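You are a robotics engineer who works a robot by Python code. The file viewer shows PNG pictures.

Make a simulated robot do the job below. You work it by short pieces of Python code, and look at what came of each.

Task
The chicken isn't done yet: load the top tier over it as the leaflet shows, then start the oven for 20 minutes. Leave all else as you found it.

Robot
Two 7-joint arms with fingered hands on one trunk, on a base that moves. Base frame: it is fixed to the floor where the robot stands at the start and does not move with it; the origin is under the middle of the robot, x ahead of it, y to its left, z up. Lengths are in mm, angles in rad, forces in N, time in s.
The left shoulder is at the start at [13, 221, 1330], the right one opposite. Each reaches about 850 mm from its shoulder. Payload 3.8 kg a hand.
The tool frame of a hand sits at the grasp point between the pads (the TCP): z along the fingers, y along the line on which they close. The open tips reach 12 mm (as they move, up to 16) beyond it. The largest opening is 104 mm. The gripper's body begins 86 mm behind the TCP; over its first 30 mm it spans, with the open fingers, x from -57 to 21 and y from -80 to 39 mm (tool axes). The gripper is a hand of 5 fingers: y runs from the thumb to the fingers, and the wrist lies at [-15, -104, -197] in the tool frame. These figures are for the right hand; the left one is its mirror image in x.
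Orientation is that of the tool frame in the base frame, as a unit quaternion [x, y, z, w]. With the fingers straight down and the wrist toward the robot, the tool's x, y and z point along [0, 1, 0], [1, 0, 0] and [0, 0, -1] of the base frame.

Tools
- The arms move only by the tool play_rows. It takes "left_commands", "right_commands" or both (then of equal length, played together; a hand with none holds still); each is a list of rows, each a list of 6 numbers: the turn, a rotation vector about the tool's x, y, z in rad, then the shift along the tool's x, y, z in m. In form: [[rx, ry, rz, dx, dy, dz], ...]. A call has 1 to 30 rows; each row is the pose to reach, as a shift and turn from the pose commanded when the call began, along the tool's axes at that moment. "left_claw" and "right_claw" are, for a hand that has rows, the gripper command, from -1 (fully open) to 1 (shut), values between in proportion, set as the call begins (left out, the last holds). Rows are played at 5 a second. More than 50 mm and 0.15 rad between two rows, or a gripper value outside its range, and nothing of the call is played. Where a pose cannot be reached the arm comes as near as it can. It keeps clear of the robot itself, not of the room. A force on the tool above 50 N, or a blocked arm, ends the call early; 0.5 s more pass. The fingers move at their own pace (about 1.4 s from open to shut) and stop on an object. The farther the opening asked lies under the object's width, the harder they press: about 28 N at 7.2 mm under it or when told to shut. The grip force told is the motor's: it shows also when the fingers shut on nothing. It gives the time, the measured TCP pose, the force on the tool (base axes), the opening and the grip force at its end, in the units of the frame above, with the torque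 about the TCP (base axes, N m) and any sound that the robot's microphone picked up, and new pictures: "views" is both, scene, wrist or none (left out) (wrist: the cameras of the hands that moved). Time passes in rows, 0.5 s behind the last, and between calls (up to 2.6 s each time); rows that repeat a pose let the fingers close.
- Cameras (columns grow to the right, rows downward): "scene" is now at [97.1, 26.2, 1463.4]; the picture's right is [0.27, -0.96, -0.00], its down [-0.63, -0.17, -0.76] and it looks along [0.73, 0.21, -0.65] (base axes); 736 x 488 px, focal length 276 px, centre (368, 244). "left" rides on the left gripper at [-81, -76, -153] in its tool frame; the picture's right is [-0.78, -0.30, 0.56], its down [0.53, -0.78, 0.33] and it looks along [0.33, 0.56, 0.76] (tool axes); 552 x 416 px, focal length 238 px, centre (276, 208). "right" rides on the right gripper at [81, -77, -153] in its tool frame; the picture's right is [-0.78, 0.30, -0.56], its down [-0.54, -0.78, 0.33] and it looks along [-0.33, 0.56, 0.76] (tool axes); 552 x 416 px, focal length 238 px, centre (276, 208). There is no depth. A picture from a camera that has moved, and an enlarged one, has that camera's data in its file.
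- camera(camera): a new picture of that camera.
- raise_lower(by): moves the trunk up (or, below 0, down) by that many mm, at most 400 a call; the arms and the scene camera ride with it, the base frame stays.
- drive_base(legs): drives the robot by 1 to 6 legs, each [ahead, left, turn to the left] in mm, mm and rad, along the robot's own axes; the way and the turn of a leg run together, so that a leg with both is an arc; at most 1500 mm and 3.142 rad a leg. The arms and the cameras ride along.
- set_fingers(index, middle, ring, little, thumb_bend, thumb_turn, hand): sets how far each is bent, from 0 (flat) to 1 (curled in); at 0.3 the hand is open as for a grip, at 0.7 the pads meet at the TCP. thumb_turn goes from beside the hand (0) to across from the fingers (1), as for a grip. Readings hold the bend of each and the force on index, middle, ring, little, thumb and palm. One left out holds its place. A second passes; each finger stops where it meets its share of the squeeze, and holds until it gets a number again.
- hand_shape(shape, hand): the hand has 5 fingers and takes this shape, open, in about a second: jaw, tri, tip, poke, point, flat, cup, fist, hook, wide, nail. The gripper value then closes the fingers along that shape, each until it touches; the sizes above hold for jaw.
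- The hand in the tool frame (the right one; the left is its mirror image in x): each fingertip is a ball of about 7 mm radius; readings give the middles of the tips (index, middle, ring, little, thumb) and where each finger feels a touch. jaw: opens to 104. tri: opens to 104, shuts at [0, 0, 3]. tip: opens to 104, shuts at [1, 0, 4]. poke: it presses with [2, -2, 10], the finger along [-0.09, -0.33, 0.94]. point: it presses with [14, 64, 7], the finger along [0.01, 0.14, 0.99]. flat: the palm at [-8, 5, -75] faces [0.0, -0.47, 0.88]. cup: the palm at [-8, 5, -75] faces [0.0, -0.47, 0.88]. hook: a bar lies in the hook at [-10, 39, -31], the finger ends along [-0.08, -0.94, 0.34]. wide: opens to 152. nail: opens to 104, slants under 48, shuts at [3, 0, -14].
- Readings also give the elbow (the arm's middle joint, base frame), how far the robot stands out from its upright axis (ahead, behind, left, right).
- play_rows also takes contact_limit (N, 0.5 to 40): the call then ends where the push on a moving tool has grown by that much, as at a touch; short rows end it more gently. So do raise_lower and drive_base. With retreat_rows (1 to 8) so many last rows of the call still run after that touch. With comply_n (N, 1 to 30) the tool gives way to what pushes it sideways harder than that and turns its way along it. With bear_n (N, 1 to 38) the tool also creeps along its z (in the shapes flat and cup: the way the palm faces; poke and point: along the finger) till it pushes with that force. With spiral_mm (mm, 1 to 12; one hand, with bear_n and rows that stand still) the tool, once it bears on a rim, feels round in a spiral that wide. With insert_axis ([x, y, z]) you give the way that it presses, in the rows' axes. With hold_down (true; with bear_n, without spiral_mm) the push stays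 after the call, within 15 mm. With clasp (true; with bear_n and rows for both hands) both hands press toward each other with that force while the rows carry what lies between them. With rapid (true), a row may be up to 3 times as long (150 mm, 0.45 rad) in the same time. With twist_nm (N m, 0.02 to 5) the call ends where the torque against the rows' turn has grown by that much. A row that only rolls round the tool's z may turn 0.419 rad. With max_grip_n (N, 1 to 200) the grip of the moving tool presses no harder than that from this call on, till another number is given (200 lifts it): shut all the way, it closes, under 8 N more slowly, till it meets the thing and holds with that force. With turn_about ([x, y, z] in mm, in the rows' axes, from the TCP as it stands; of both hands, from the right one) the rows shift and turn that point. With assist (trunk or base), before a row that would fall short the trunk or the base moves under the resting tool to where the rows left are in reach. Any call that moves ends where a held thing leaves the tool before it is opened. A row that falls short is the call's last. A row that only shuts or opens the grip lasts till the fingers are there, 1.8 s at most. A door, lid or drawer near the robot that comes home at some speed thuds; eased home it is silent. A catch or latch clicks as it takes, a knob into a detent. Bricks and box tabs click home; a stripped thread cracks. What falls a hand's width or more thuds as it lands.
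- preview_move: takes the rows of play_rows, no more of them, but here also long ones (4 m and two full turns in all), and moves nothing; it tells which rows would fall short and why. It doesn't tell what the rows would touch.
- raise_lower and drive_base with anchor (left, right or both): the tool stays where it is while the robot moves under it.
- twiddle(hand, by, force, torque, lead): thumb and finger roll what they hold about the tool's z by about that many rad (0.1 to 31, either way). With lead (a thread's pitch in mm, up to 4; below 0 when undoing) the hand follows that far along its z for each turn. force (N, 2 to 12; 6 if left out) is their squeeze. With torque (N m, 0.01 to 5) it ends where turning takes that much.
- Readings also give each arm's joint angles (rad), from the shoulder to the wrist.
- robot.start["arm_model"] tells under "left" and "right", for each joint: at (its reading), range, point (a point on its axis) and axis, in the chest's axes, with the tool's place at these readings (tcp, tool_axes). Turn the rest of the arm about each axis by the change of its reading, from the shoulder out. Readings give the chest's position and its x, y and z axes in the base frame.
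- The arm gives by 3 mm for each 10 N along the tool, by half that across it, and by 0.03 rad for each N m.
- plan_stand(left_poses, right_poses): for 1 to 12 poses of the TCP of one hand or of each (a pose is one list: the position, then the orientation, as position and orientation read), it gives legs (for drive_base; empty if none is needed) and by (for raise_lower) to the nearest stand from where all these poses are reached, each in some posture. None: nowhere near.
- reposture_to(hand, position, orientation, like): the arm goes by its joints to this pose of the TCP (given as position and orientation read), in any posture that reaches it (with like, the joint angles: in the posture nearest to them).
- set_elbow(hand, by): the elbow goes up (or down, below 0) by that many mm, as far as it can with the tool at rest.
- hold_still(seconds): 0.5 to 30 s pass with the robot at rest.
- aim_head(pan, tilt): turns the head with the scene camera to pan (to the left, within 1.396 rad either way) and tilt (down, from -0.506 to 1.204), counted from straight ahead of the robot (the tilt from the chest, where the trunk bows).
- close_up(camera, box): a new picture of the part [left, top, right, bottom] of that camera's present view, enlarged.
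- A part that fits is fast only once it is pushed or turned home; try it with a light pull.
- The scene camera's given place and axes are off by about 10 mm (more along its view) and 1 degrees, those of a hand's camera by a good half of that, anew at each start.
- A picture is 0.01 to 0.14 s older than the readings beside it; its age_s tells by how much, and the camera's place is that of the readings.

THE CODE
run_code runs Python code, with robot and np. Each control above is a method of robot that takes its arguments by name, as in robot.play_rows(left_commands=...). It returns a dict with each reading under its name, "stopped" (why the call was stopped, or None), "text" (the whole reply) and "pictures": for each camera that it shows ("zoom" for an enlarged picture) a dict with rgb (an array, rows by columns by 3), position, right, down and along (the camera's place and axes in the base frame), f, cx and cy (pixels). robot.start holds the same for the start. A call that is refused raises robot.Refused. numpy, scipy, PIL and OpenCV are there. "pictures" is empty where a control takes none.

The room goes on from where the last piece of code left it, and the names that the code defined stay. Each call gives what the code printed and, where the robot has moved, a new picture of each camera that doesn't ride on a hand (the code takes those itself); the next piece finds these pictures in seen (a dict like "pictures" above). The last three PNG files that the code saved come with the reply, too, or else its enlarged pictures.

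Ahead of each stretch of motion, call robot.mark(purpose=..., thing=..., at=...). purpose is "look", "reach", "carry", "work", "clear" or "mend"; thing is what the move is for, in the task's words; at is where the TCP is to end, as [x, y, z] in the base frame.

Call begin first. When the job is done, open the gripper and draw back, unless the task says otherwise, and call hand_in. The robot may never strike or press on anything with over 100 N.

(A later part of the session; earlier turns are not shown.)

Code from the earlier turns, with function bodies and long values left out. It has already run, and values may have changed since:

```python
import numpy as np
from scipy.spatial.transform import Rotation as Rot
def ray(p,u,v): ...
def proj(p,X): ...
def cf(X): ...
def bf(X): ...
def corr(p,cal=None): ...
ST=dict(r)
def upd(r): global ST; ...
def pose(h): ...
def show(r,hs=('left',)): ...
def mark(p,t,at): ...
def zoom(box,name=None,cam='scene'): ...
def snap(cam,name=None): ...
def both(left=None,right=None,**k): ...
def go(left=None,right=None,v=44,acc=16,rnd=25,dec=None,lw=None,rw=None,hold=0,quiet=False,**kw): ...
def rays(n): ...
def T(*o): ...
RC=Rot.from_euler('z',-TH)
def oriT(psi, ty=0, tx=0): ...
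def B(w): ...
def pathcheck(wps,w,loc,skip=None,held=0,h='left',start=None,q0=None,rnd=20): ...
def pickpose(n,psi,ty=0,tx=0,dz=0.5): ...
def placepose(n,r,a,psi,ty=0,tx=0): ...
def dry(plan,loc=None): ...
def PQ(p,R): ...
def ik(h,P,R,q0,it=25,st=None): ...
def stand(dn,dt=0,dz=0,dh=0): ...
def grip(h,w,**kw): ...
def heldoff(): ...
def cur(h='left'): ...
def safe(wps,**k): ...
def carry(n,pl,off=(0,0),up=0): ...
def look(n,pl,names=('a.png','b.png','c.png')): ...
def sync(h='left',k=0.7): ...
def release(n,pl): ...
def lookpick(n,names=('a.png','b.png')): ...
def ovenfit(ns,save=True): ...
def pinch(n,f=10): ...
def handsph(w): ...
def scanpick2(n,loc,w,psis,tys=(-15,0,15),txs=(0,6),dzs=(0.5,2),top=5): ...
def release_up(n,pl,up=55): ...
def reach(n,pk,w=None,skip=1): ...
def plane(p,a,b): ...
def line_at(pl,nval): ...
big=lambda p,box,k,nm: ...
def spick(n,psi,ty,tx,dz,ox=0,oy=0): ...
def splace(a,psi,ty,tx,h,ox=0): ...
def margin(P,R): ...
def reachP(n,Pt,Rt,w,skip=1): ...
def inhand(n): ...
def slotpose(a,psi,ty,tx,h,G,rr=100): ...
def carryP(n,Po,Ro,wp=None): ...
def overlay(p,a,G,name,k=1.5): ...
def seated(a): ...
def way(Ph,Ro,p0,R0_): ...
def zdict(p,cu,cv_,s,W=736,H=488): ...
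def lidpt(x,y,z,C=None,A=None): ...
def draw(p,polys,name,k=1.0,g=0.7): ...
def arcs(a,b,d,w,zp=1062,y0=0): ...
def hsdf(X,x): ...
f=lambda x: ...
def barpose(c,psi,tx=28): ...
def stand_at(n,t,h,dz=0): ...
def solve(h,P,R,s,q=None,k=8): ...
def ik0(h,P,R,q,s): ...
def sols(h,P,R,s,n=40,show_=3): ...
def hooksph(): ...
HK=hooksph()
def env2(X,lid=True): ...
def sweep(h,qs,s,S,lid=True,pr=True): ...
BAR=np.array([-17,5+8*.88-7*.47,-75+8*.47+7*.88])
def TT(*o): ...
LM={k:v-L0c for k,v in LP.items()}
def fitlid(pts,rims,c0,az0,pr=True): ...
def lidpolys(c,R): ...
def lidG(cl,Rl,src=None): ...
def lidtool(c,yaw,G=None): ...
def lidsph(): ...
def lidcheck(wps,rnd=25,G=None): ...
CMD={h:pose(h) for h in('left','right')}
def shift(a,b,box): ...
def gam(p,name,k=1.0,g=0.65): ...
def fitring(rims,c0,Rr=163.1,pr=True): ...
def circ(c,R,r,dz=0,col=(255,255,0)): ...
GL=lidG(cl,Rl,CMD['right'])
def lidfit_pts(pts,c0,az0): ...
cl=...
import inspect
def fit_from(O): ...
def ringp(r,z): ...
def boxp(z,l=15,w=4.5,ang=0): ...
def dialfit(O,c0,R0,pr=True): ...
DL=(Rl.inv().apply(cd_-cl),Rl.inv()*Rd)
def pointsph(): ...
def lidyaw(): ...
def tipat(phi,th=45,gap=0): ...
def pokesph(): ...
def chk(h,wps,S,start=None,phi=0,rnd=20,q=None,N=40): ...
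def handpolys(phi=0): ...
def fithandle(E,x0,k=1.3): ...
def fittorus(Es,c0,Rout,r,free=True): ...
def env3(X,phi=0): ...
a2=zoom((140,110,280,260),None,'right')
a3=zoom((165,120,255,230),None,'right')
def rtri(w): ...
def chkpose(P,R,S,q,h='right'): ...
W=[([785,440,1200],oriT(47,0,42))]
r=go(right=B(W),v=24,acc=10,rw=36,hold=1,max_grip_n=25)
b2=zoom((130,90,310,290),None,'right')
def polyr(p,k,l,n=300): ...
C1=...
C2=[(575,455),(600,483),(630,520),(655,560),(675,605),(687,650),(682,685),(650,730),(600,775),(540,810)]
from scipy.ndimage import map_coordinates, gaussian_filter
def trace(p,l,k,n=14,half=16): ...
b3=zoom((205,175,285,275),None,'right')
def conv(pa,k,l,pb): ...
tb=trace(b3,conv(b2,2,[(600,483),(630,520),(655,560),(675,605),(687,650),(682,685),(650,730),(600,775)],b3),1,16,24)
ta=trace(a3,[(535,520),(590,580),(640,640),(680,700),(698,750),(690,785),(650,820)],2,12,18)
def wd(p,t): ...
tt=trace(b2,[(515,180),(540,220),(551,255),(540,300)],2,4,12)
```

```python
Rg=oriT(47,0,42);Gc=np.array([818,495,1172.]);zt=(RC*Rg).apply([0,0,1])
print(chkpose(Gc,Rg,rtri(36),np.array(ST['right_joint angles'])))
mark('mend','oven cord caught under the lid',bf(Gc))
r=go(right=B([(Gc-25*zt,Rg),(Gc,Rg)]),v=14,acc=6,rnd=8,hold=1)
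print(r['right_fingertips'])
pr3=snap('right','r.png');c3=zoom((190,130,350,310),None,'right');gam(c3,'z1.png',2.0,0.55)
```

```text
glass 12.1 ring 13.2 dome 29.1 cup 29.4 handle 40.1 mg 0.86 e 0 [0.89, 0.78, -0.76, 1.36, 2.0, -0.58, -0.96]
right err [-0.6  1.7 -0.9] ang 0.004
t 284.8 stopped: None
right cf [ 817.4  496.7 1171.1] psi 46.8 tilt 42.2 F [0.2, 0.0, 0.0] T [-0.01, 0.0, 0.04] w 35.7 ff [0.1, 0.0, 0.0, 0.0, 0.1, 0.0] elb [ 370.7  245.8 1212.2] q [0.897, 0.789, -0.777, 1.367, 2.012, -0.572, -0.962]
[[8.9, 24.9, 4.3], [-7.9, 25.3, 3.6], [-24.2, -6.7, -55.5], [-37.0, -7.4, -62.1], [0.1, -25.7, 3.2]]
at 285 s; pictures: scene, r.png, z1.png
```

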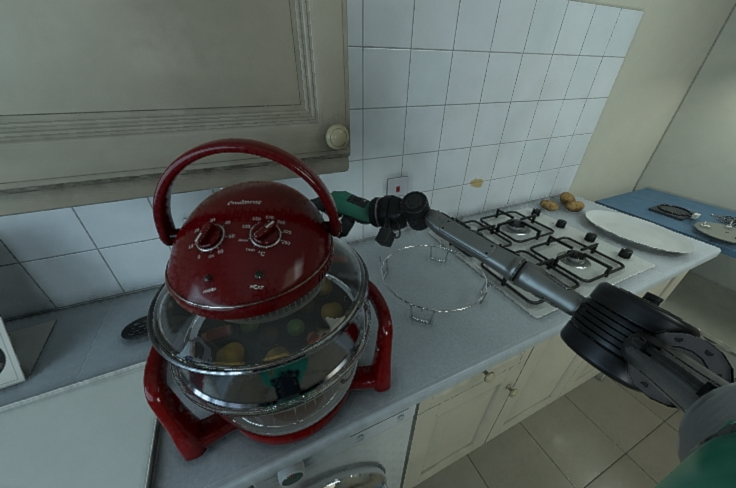

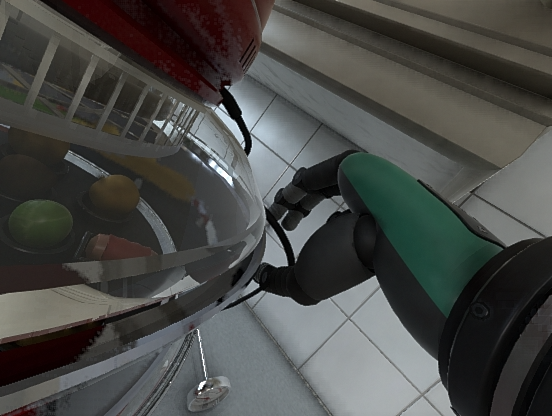

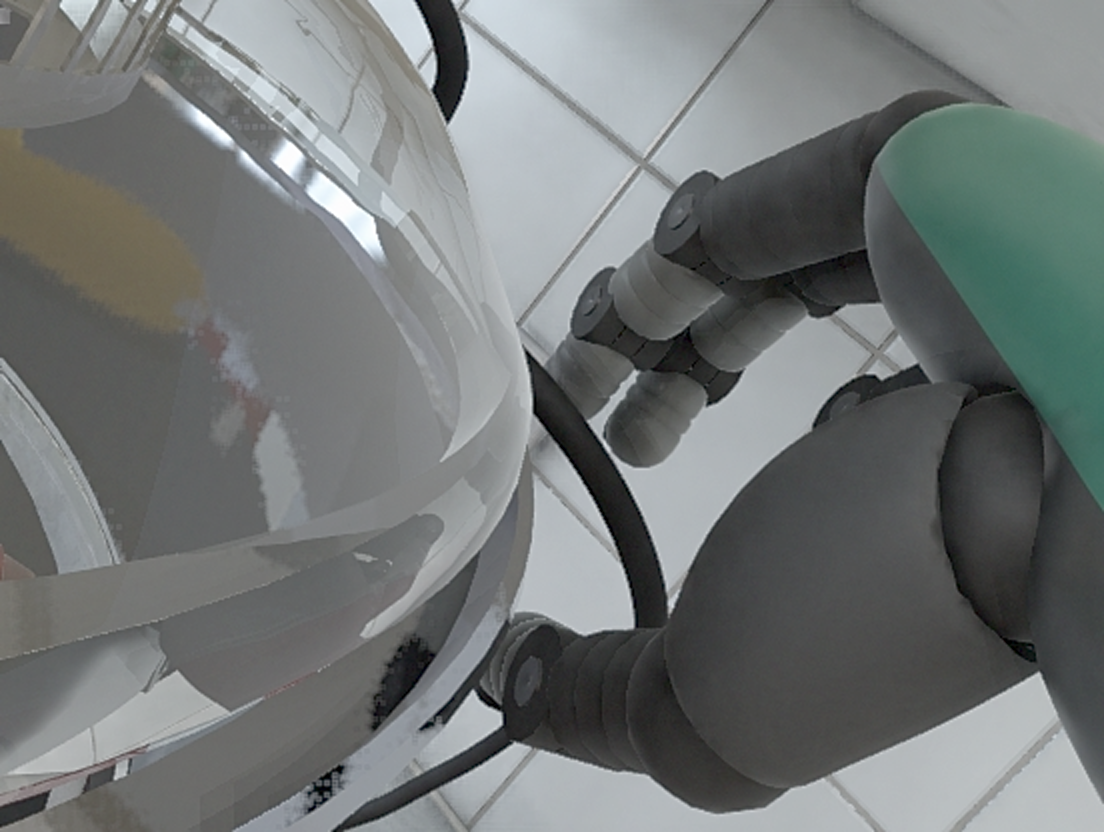

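```python
tc=trace(c3,[(560,420),(595,470),(625,520),(645,570),(652,610)],2,8,20)
P,R=pose('right')
for (u,v,w) in tc:
    rr=np.hypot(u-c3['cx'],v-c3['cy'])/c3['f'];dd=6.5*c3['f']/w*(1+rr*rr)**0.75
    A,D=ray(corr(c3),u,v);X=A+D/np.linalg.norm(D)*dd
    Cb=polyr(b3,1,tb[:10,:2],200);es=[(T((c3,u,v),(b3,*c))) for c in Cb];best=min(es,key=lambda x:x[1][0]+0.02*np.linalg.norm(x[0]-cf(X)))
    print(round(u*2),round(v*2),round(w,1),cf(X),'tool',R.inv().apply(X-P),'| tri',best[0],best[1],R.inv().apply(bf(best[0])-P))
for tp in ([0,0,3.5],[8.9,24.9,4.3],[-7.9,25.3,3.6],[0,-25.7,3.2]): print(tp,proj(corr(c3),P+R.apply(tp))*2)
```

```text
569 430 19.0 [ 811.5  507.4 1177.8] tool [11.7  7.2 -2.4] | tri [ 801.9  503.1 1180.3] [0.0, 0.0] [ 15.7   1.7 -10.8]
584 453 17.2 [ 830.4  510.6 1171.5] tool [ 0.  14.4 12.4] | tri [ 805.9  500.3 1178.3] [0.0, 0.0] [10.9  0.9 -8.9]
598 476 17.5 [ 829.8  505.1 1170.6] tool [-3.2 10.4 10.2] | tri [ 808.2  496.7 1176.6] [0.0, 0.0] [ 6.8 -1.  -8.4]
613 498 18.5 [ 821.7  497.1 1171.8] tool [-2.8  2.9  1.6] | tri [ 808.6  492.4 1175.5] [0.0, 0.0] [ 3.5 -3.9 -9.5]
625 523 18.5 [ 823.5  493.2 1169.7] tool [-6.9  0.2  2.1] | tri [ 812.3  489.4 1173. ] [0.0, 0.0] [-1.3 -5.3 -7.3]
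635 548 19.0 [ 820.5  487.9 1168.6] tool [-8.3 -4.9 -1.1] | tri [ 817.4  486.9 1169.6] [0.0, 0.0] [-6.7 -6.3 -3.7]
643 573 18.0 [ 832.1  487.2 1162.9] tool [-17.2  -3.2   8.1] | tri [ 822.4  484.4 1165.9] [0.0, 0.0] [-12.1  -7.6   0.1]
647 600 16.0 [ 857.2  490.2 1151.6] tool [-33.4   3.6  29.6] | tri [ 829.8  482.8 1160.7] [0.0, 0.0] [-18.5  -8.2   6.6]
[0, 0, 3.5] [590.2 507. ]
[8.9, 24.9, 4.3] [587.8 370.2]
[-7.9, 25.3, 3.6] [658.3 413.6]
[0, -25.7, 3.2] [547.6 642.1]
at 285 s; pictures: none, as the robot has not moved
```

```python
G2=Gc-4.5*zt
mark('mend','oven cord caught under the lid',bf(G2))
r=go(right=B([(G2,Rg)]),v=5,acc=5,hold=3,rw=0,max_grip_n=25)
print(r['right_fingertips'],r['right_gripper_force'])
c4=zoom((190,130,350,310),None,'right');gam(c4,'z1.png',2.0,0.55)
```

```text
right err [-0.2  1.4 -0.5] ang 0.009
t 286.4 stopped: None
right cf [ 815.8  494.2 1174.8] psi 46.6 tilt 42.4 F [1.3, 0.0, 2.2] T [0.05, 0.01, -0.03] w 0.0 ff [0.1, 0.1, 0.0, 0.1, 0.0, 0.1] elb [ 366.3  241.7 1215.6] q [0.899, 0.799, -0.773, 1.381, 2.012, -0.572, -0.951]
  > left_mean force: [0.06, -0.24, -0.02]
  > right_mean force: [0.16, 0.1, 0.4]
[[9.2, 11.4, 4.9], [-7.5, 6.9, 5.5], [-24.2, -6.7, -55.5], [-37.0, -7.4, -62.1], [-0.2, -9.0, 4.4]] 1.3
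at 287 s; pictures: scene, z1.png
```

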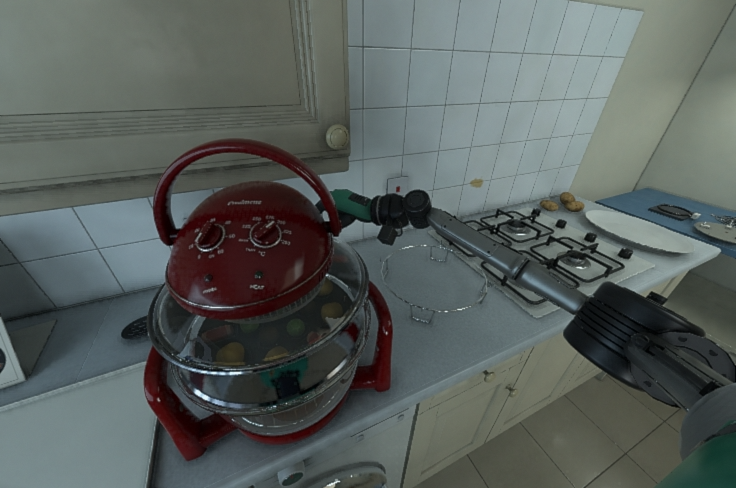

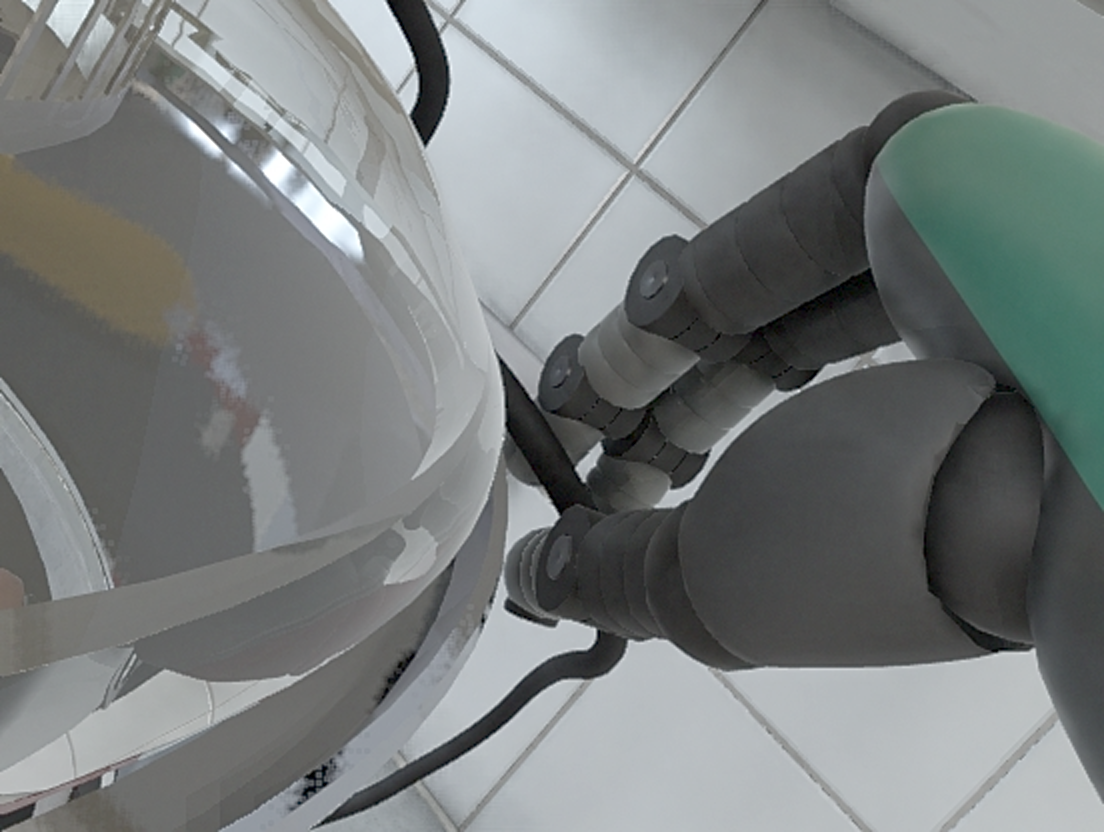

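```python
G3=np.array([855,486,1178.]);print(chkpose(G3,Rg,rtri(6),np.array(ST['right_joint angles'])))
mark('mend','oven cord caught under the lid',bf(G3))
rows=both(right=B([(G3,Rg)]),v=5,acc=3)['right_commands'];rows=[[0]*6]*2+rows
r=upd(robot.play_rows(right_commands=rows,contact_limit=14));show(r,['right']);print(r['right_fingertips'],r['right_gripper_force'])
CMD['right']=(bf(G3),Rg) if r['stopped'] is None else pose('right')
pr4=snap('right','r.png');c5=zoom((130,110,350,330),None,'right');gam(c5,'z1.png',2.0,0.55)
```

```text
glass 20.7 cup 23.4 dome 33.4 ring 35.3 handle 56.0 mg 0.83 e 0 [1.0, 0.66, -0.76, 1.12, 2.03, -0.69, -1.07]
t 289.4 stopped: None
right cf [ 853.   489.7 1177.6] psi 46.6 tilt 42.2 F [-4.4, 3.3, 1.2] T [0.03, 0.03, 0.0] w 0.0 ff [0.1, 0.0, 0.0, 0.0, 0.1, 0.1] elb [ 397.2  274.5 1219.4] q [0.986, 0.665, -0.749, 1.141, 2.023, -0.677, -1.054]
[[10.1, 4.4, 4.1], [-9.8, 6.2, 6.4], [-25.0, -3.9, -65.9], [-36.7, -5.3, -70.5], [-1.9, -6.8, 5.1]] 24.7
at 289 s; pictures: scene, r.png, z1.png
```

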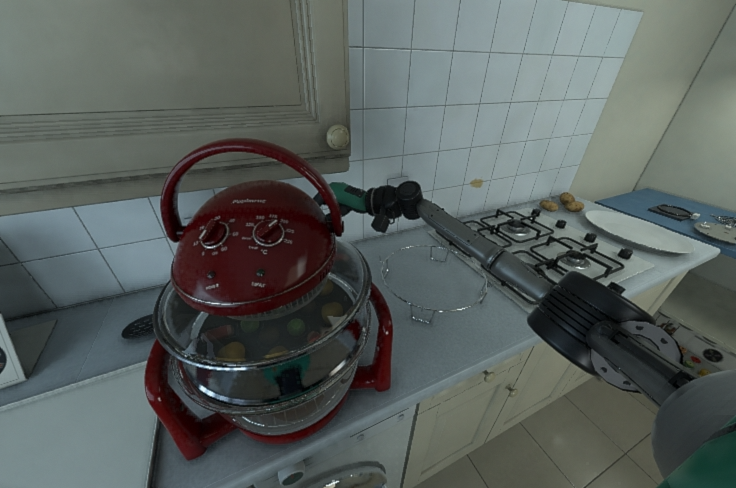

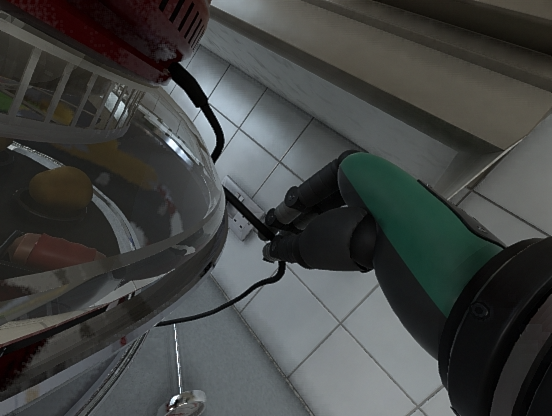

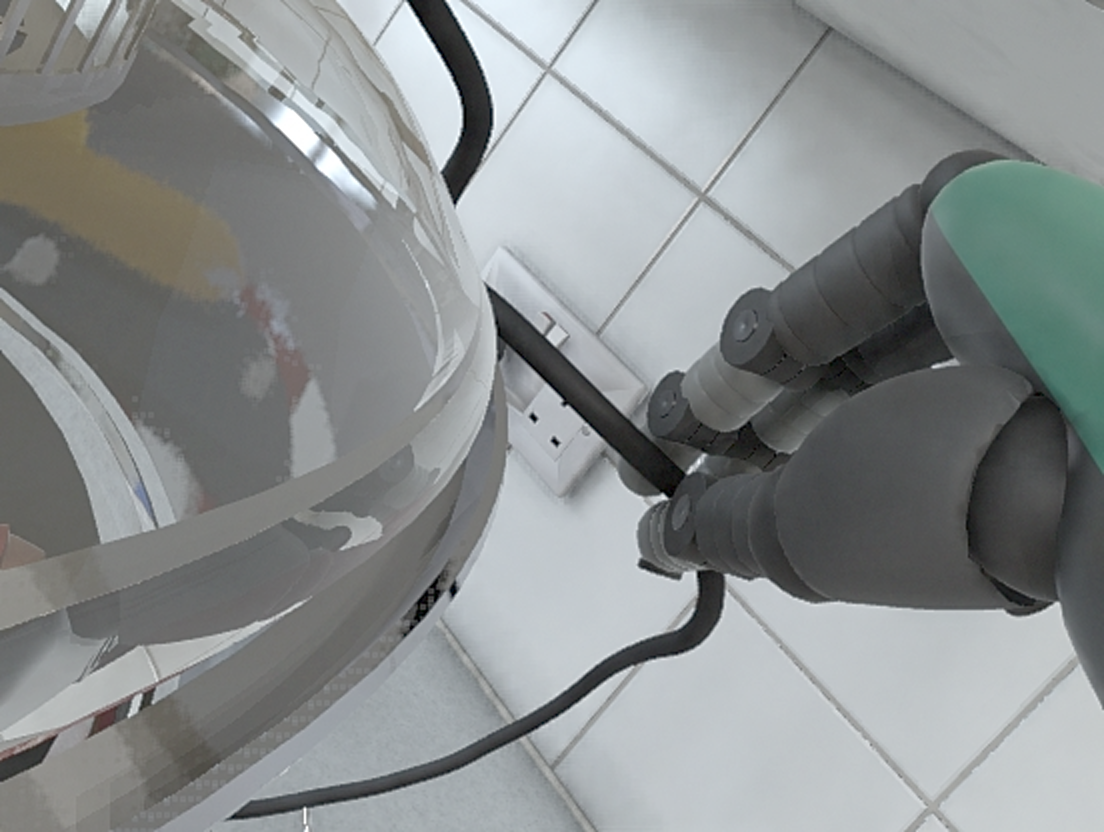

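```python
s1=zoom((135,225,400,430));l1=zoom((210,10,410,210),None,'left')
def ov(p,name,k,cs):
    draw(p,[circ(np.array(c,float),Rot.identity(),r,0,col) for c,r,col in cs],name,k)
cs=[((670.3,618.1,1180),163,(255,255,0)),((670.4,615.9,1093),166,(0,255,255))]
ov(s1,'z1.png',1.6,cs);ov(l1,'z2.png',2,cs);gam(s1,'z3.png',1.6,0.7)
```

```text
at 289 s; pictures: z1.png, z2.png, z3.png
```

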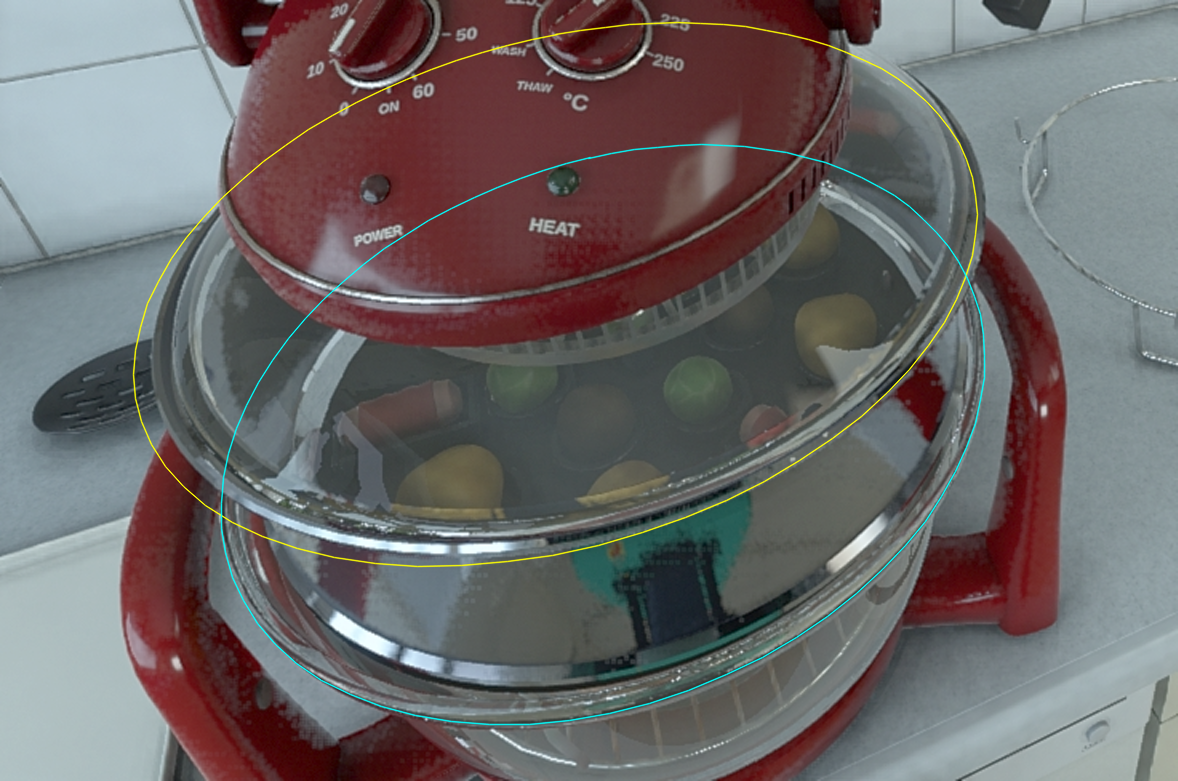

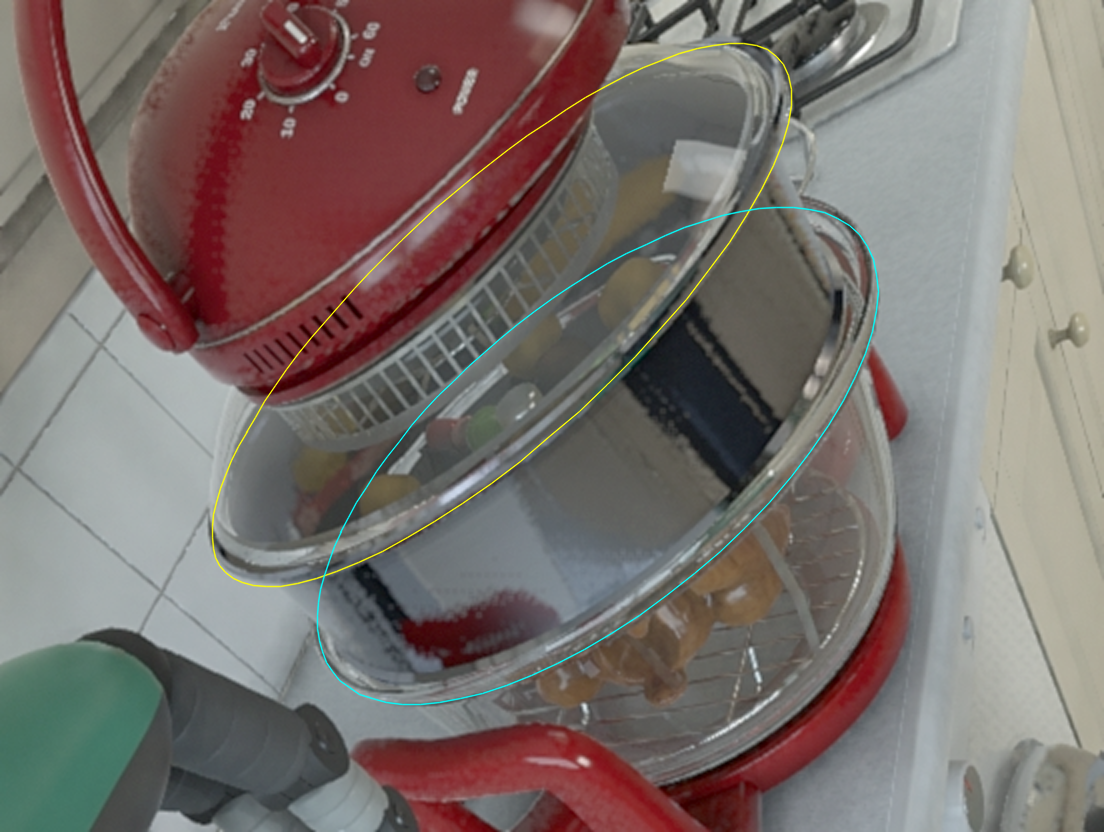

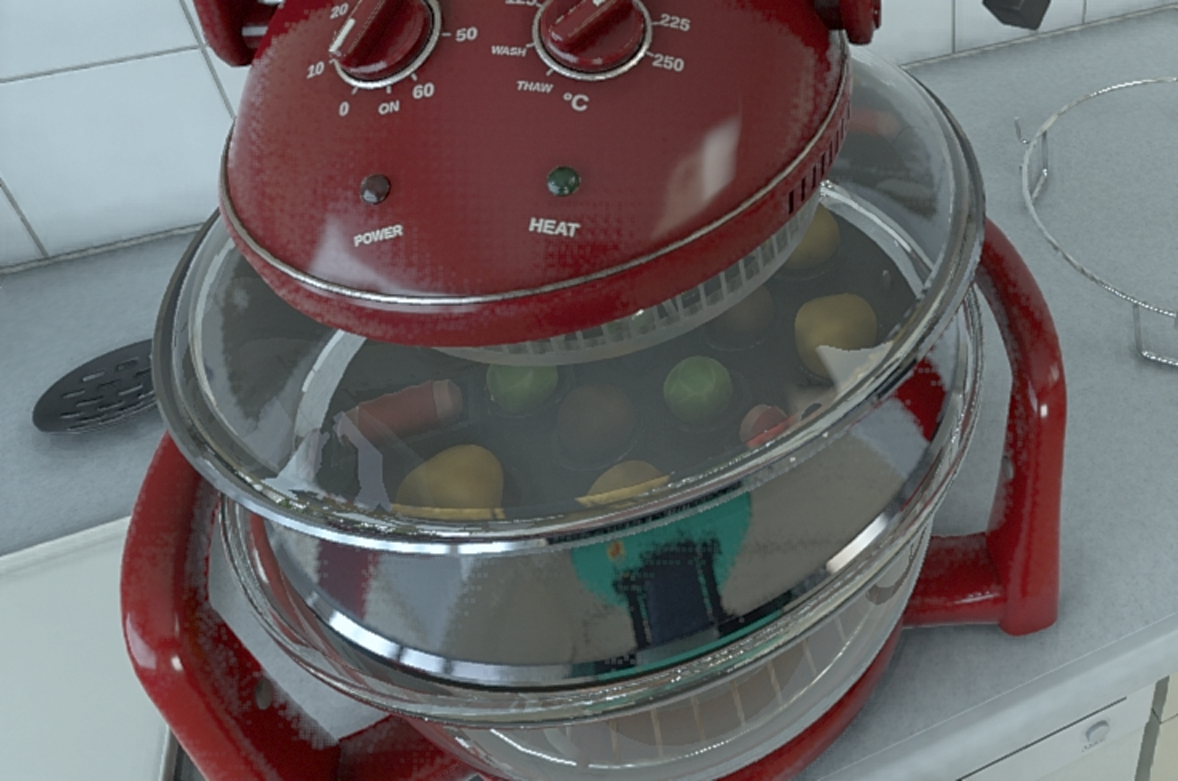

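```python
G4=np.array([876,492,1179.]);print(chkpose(G4,Rg,rtri(6),np.array(ST['right_joint angles'])))
mark('mend','oven cord caught under the lid',bf(G4))
r=go(right=B([(G4,Rg)]),v=4,acc=3,contact_limit=10);print(r['right_fingertips'],r['right_gripper_force'])
pr5=snap('right','r.png');c6=zoom((110,90,350,330),None,'right');gam(c6,'z1.png',2.0,0.55)
s2=zoom((135,225,400,430));ov(s2,'z2.png',1.6,cs)
```

```text
glass 18.4 cup 20.0 dome 30.5 ring 34.3 handle 60.9 mg 0.84 e 0 [1.05, 0.58, -0.75, 0.98, 2.03, -0.73, -1.12]
right err [-4.8  4.3  1.6] ang 0.005
t 291.3 stopped: None
right cf [ 871.2  496.3 1180.6] psi 47.0 tilt 42.3 F [-9.2, 3.9, 0.8] T [0.03, 0.01, 0.0] w 0.0 ff [0.0, 0.0, 0.0, 0.1, 0.0, 0.1] elb [ 414.1  298.1 1225.1] q [1.047, 0.576, -0.742, 0.998, 2.018, -0.721, -1.108]
[[9.1, 4.6, 3.2], [-8.4, 5.6, 7.6], [-25.0, -3.9, -65.9], [-36.7, -5.3, -70.5], [-0.9, -7.1, 4.5]] 25.5
at 291 s; pictures: scene, r.png, z1.png, z2.png
```

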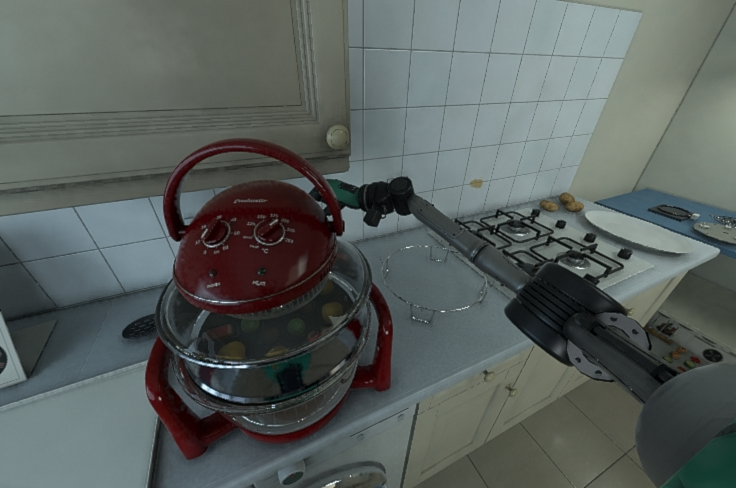

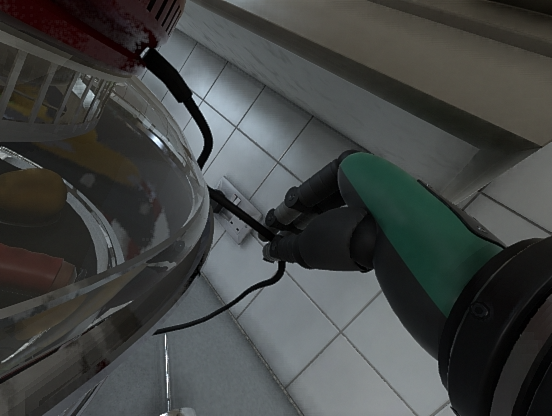

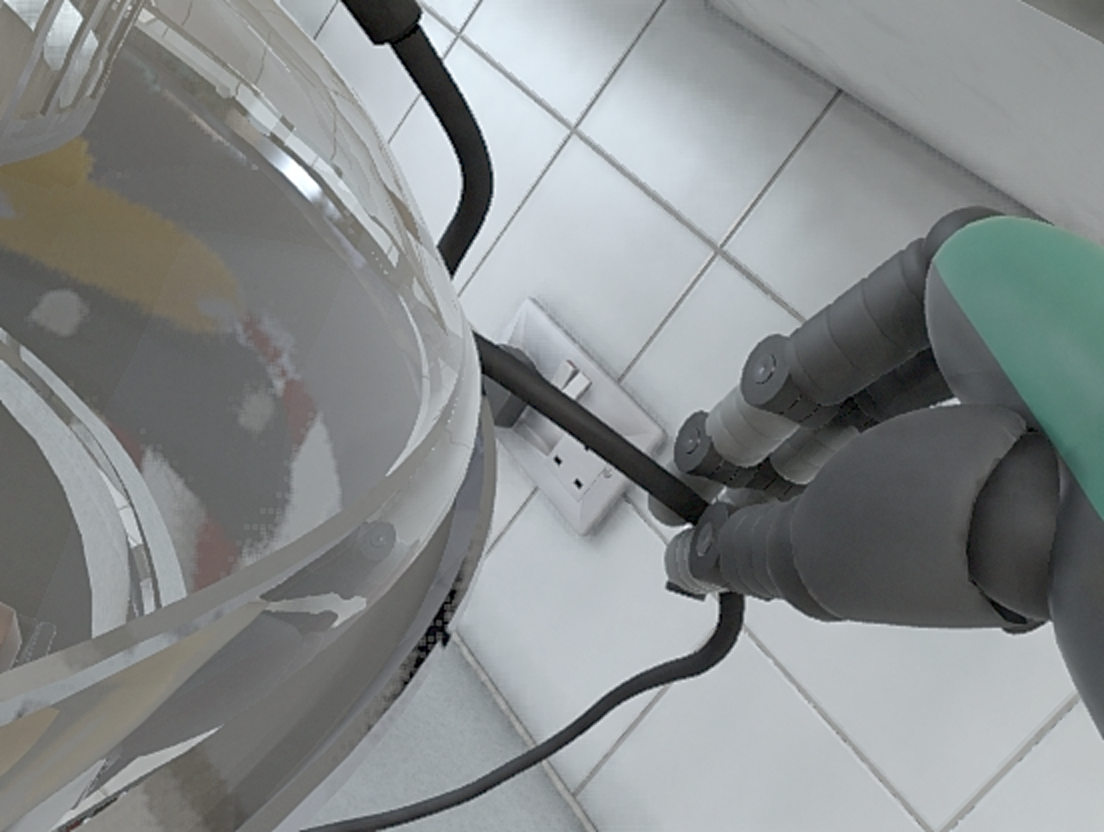

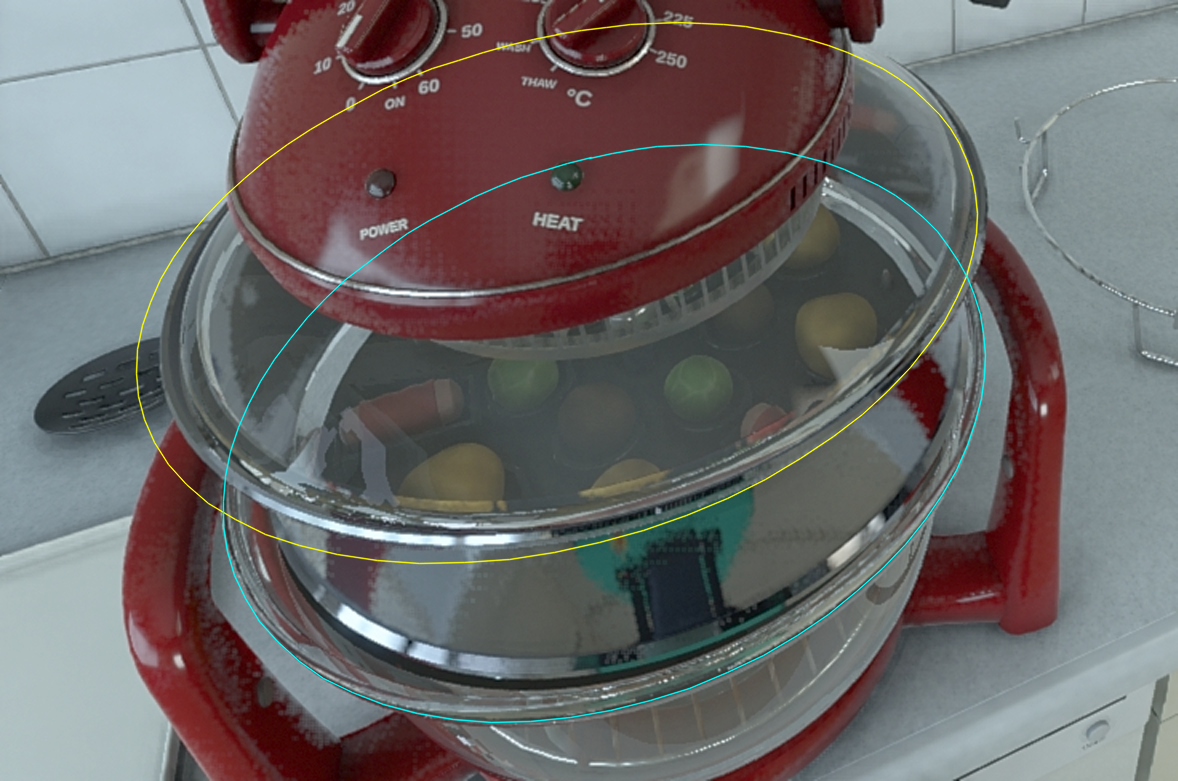

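```python
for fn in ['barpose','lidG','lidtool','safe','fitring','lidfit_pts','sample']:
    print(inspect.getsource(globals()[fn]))
print(GL[0],GL[1].as_matrix())
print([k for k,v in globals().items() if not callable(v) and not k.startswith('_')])
print(ST['left_joint angles'],cf(ST['left_elbow']))
```

```text
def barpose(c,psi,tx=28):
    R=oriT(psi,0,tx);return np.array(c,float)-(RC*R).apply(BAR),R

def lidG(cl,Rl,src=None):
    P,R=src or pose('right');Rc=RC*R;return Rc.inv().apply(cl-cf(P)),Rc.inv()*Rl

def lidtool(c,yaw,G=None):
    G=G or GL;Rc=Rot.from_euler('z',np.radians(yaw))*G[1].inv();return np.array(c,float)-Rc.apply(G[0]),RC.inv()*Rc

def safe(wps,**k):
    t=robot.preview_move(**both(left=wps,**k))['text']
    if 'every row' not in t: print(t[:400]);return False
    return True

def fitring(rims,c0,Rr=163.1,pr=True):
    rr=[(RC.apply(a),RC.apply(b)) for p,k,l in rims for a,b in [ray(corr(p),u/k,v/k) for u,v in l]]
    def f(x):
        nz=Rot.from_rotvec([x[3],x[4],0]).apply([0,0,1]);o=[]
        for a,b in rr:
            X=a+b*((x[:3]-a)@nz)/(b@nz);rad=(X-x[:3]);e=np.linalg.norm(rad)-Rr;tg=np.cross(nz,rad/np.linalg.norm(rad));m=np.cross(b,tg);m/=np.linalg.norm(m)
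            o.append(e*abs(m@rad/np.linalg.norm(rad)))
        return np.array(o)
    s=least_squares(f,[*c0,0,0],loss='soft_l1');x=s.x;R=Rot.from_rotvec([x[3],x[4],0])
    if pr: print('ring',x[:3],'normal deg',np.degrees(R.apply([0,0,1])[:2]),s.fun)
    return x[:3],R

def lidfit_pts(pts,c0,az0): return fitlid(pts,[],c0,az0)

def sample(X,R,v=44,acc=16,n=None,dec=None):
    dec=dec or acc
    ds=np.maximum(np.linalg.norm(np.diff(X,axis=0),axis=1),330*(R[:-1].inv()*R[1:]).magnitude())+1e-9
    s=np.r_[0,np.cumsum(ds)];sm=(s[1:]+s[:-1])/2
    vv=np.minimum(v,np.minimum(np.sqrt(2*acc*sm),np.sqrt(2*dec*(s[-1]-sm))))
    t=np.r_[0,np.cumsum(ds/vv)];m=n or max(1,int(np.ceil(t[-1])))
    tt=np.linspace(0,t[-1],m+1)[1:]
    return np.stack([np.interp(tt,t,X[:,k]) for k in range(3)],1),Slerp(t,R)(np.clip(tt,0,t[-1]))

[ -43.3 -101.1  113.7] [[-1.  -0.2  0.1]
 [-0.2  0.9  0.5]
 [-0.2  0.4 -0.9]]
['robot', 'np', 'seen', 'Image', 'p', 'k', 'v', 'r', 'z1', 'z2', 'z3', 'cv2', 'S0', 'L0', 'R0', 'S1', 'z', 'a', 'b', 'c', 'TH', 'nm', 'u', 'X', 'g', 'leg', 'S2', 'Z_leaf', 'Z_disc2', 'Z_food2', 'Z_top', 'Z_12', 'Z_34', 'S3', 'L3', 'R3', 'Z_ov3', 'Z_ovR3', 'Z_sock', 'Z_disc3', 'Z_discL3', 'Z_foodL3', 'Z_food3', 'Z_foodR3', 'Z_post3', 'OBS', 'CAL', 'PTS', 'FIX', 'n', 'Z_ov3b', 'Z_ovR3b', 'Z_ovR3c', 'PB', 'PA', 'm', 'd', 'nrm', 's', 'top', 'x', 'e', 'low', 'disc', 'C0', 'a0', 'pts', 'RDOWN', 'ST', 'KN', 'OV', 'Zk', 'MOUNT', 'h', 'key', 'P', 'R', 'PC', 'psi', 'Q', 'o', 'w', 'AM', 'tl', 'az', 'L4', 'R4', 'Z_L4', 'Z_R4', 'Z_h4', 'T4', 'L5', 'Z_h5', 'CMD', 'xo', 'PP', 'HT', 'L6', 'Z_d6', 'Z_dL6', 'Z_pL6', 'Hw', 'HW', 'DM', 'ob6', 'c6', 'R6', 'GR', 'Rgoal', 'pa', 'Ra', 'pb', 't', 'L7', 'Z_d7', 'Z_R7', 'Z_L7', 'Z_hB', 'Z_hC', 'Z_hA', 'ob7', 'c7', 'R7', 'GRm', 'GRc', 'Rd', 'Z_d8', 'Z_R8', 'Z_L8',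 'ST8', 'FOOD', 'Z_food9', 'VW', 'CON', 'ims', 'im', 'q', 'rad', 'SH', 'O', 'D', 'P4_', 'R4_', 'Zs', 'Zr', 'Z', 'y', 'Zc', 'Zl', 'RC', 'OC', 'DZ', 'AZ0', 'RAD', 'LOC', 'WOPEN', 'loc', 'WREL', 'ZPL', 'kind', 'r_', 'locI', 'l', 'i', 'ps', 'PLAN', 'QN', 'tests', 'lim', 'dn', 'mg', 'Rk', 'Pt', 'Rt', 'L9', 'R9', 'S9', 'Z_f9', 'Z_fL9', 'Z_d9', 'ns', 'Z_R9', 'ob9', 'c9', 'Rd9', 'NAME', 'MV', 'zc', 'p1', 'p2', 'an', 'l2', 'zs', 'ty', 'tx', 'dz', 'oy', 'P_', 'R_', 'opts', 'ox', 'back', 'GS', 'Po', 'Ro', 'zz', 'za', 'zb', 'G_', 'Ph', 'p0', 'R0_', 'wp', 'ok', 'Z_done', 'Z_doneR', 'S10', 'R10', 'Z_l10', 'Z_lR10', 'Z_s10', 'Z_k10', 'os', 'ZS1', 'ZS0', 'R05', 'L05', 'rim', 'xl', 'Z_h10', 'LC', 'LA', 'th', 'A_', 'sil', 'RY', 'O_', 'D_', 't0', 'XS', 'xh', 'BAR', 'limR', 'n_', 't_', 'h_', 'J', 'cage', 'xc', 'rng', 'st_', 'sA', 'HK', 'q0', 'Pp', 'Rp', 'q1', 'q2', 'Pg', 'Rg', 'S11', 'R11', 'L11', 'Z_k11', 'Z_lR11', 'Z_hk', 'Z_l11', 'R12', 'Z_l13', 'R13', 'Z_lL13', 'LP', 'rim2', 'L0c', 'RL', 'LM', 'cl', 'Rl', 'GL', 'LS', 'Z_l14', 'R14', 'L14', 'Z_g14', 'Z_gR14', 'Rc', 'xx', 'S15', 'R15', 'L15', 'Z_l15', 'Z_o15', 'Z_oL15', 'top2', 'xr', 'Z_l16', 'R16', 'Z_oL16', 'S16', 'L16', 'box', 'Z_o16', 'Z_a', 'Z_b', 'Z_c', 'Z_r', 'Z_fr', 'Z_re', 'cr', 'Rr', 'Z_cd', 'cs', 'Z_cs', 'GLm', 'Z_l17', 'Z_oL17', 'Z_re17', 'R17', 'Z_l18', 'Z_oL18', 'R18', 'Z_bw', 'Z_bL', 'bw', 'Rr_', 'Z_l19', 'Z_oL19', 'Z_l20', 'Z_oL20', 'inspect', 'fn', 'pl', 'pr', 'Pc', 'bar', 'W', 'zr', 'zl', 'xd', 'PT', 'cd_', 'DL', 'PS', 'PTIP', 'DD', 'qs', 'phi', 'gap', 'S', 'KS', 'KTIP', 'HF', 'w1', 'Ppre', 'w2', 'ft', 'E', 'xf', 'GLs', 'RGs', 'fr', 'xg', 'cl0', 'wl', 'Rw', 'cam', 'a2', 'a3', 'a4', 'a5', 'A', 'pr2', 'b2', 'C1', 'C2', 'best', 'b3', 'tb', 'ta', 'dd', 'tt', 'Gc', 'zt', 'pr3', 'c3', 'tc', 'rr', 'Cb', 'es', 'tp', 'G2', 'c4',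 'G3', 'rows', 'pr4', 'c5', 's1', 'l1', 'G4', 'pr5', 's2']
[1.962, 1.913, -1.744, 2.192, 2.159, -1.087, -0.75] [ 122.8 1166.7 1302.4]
at 291 s; pictures: none, as the robot has not moved
```

```python
print(BAR)
s3=zoom((150,130,360,310));gam(s3,'z1.png',1.6,0.7);l3=zoom((160,0,370,120),None,'left');gam(l3,'z2.png',2.0,0.7)
```

```text
[-17.    8.8 -65.1]
at 291 s; pictures: z1.png, z2.png
```

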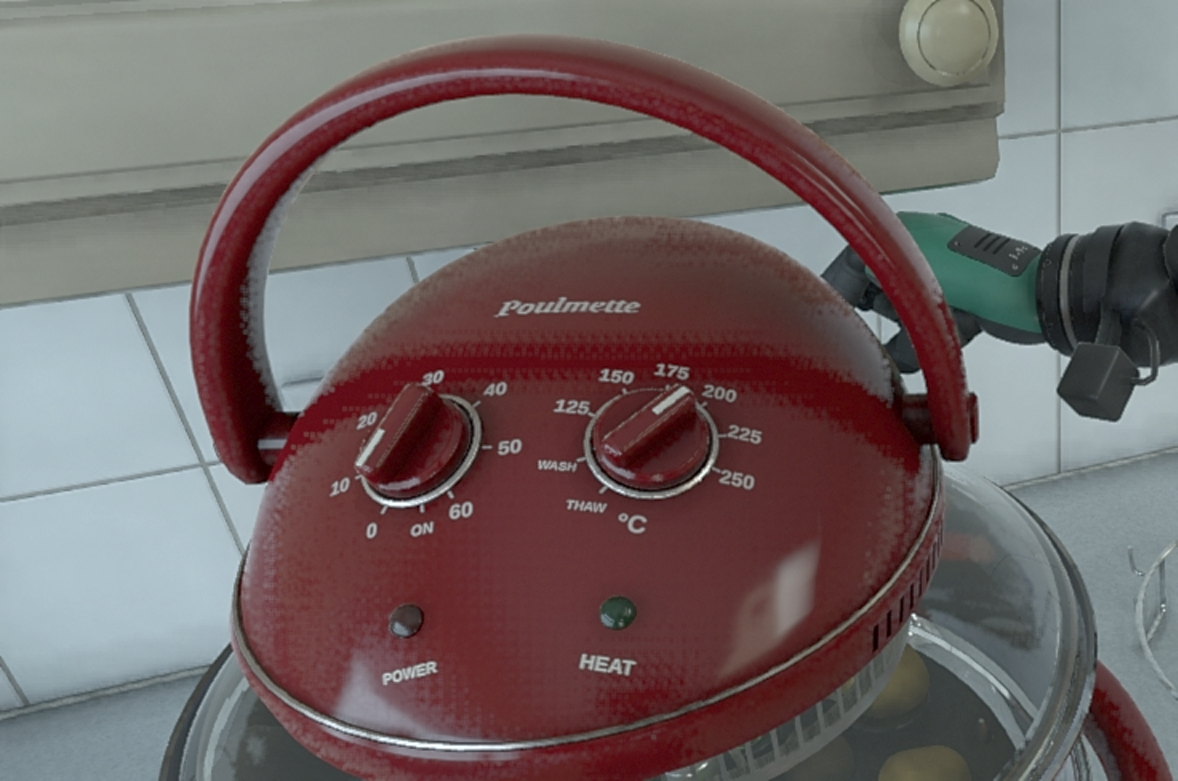

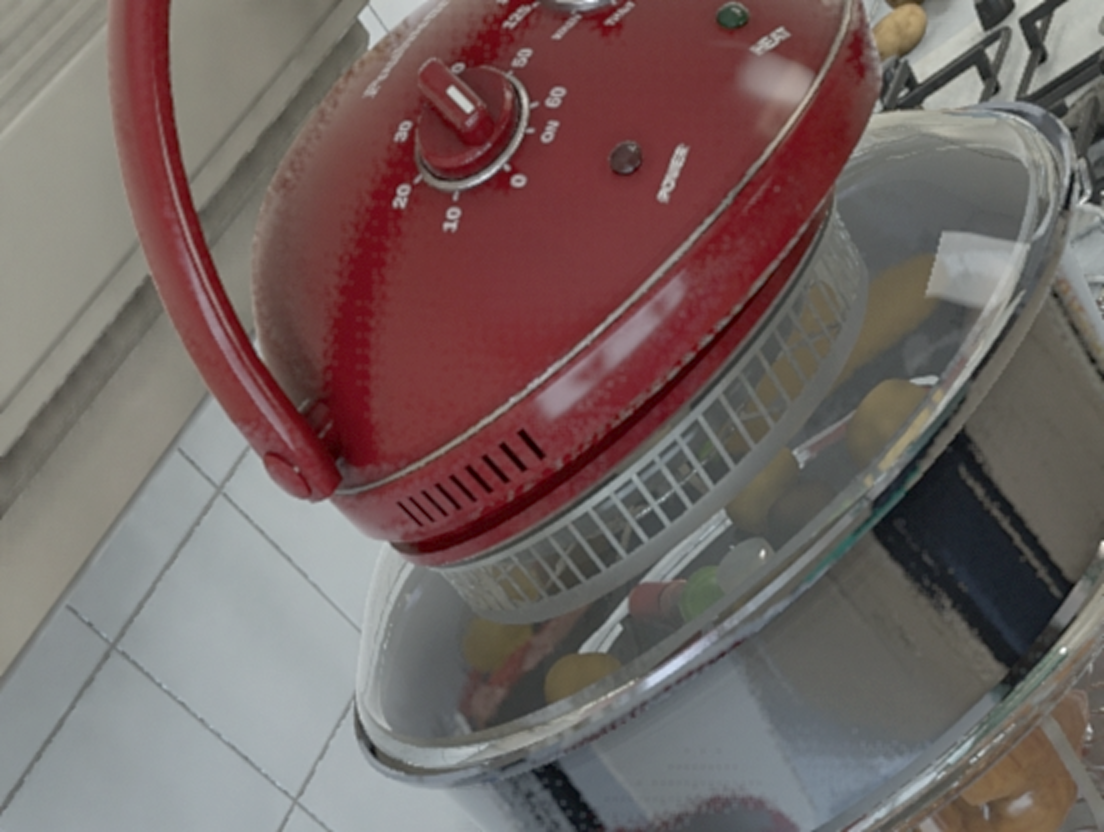

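```python
for m in range(0,70,10):
    a_=-np.radians(5*m);LM['L%d'%m]=DL[0]+DL[1].apply([25.4*np.cos(a_),25.4*np.sin(a_),-0.5])
def sc(d,k): return {n:np.array(v)/k for n,v in d.items()}
cl,Rl=fitlid([(s3,sc(dict(led=(406,620),led2=(618,612),L0=(371,531),L10=(339,487),L20=(367,420),L40=(496,389),L50=(509,447),L60=(461,510),temp=(652,441)),1.6)),
 (l3,sc(dict(led=(626,158),led2=(732,16),cap=(286,476),L0=(519,181),L10=(451,220),L20=(402,196),L30=(404,132),L50=(522,58),L60=(556,98)),2.0))],[],cl,-112)
E=[(s3,[(191,330),(205,250),(250,160),(330,90),(420,50),(520,35),(620,43),(720,80),(820,140),(900,222),(950,310),(250,330),(262,250),(300,180),(370,125),(460,97),(560,97),(660,118),(760,168),(850,240),(910,325)])]
E=[(p,[(u*1.3/1.6,v*1.3/1.6) for u,v in l]) for p,l in E]+[(l3,[(u*1.3/2,v*1.3/2) for u,v in[(108,20),(115,130),(145,260),(195,365),(250,440),(168,20),(175,140),(205,250),(255,350)]])]
xf=fithandle(E,[670,612,-112,-1,1277,114.5,118])
barc=cl+Rl.apply([0,-5.6+1.5,93+112.4]);print('bar by lid',barc,'by handle',[xf[0]+112*np.radians(xf[3])*0.93,xf[1]-112*np.radians(xf[3])*0.37,xf[4]+xf[6]-5.6])
```

```text
lid [ 674.   612.6 1184.2] az -111.1 normal deg [-1.4 -0.2] res [-1.  -2.3 -0.5 -0.4  0.5 -0.8 -0.3 -0.9 -0.5 -0.5 -0.6 -0.8 -0.1 -1.6  0.2 -1.1 -1.  -2.   0.  -0.7  2.5 -0.2 -1.6 -2.8  2.   0.8  2.1  0.4  1.8  1.4  1.5
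  2.   1.   0.2  1.4  0.4]
[ 667.7  616.4 -108.8   -0.8 1277.5  114.1  116.2] res [-2.3 -2.5 -1.1  0.2 -0.   0.   0.4 -0.8 -0.5 -0.3  0.4 -1.4 -0.8 -0.4  0.1 -0.1  0.5  0.3  0.8 -0.2 -1.1  1.1  0.1  0.2 -0.6 -2.  -1.2 -1.2 -0.7  0.4 -0.1
 -0.5]
bar by lid [ 665.   613.4 1389.4] by handle [np.float64(666.1990404675767), np.float64(617.0082876967014), np.float64(1388.1286176371957)]
at 291 s; pictures: none, as the robot has not moved
```

```python
HKL=HK*[-1,1,1,1];BARL=BAR*[-1,1,1]
def barL(c,psi,tx=28):
    R=oriT(psi,0,tx);return np.array(c,float)-(RC*R).apply(BARL),R
Pb,Rb=barL([666,615,1389],-20);print(Pb)
print('cmd-left vs measured',cf(CMD['left'][0]),cf(pose('left')[0]))
wA=[([580,820,1380],oriT(-42,0,24)),(Pb+[-25,40,72],oriT(-24,0,28)),(Pb+[0,0,55],Rb),(Pb+[0,0,25],Rb)]
q1=chk('left',wA,HKL,start=CMD['left'],rnd=22,N=60)
q2=chk('left',[(Pb,Rb)],HKL,start=B(wA)[-1],q=q1)
print(len(both(left=B(wA))['left_commands']),robot.preview_move(**both(left=B(wA+[(Pb,Rb)])))['text'][:300])
print('left cam at grip',Pb+(RC*Rb).apply([-81,-76,-153]))
```

```text
[ 681.6  591.2 1327.4]
cmd-left vs measured [ 513.8  968.7 1214.7] [ 510.2  969.8 1215.3]
handle 16.6 cup 40.6 dome 53.7 knob 85.9 ck 99.2 mg 0.27 e 0.3 [2.1, 0.46, -1.69, 1.86, 0.97, -1.07, 1.34]
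handle -5.8 dome 26.3 cup 40.6 knob 61.5 cap 94.8 mg 0.62 e 0.1 [2.07, 0.46, -1.72, 1.9, 0.91, -1.06, 1.39]
15 every row is in reach
left fingertips at the last pose, as now bent (base frame): [[503.0, 750.0, 1333.0], [505.0, 767.0, 1334.0], [453.0, 785.0, 1374.0], [450.0, 798.0, 1379.0], [466.0, 761.0, 1315.0]]
left cam at grip [ 523.4  562.6 1426.8]
at 291 s; pictures: scene
```

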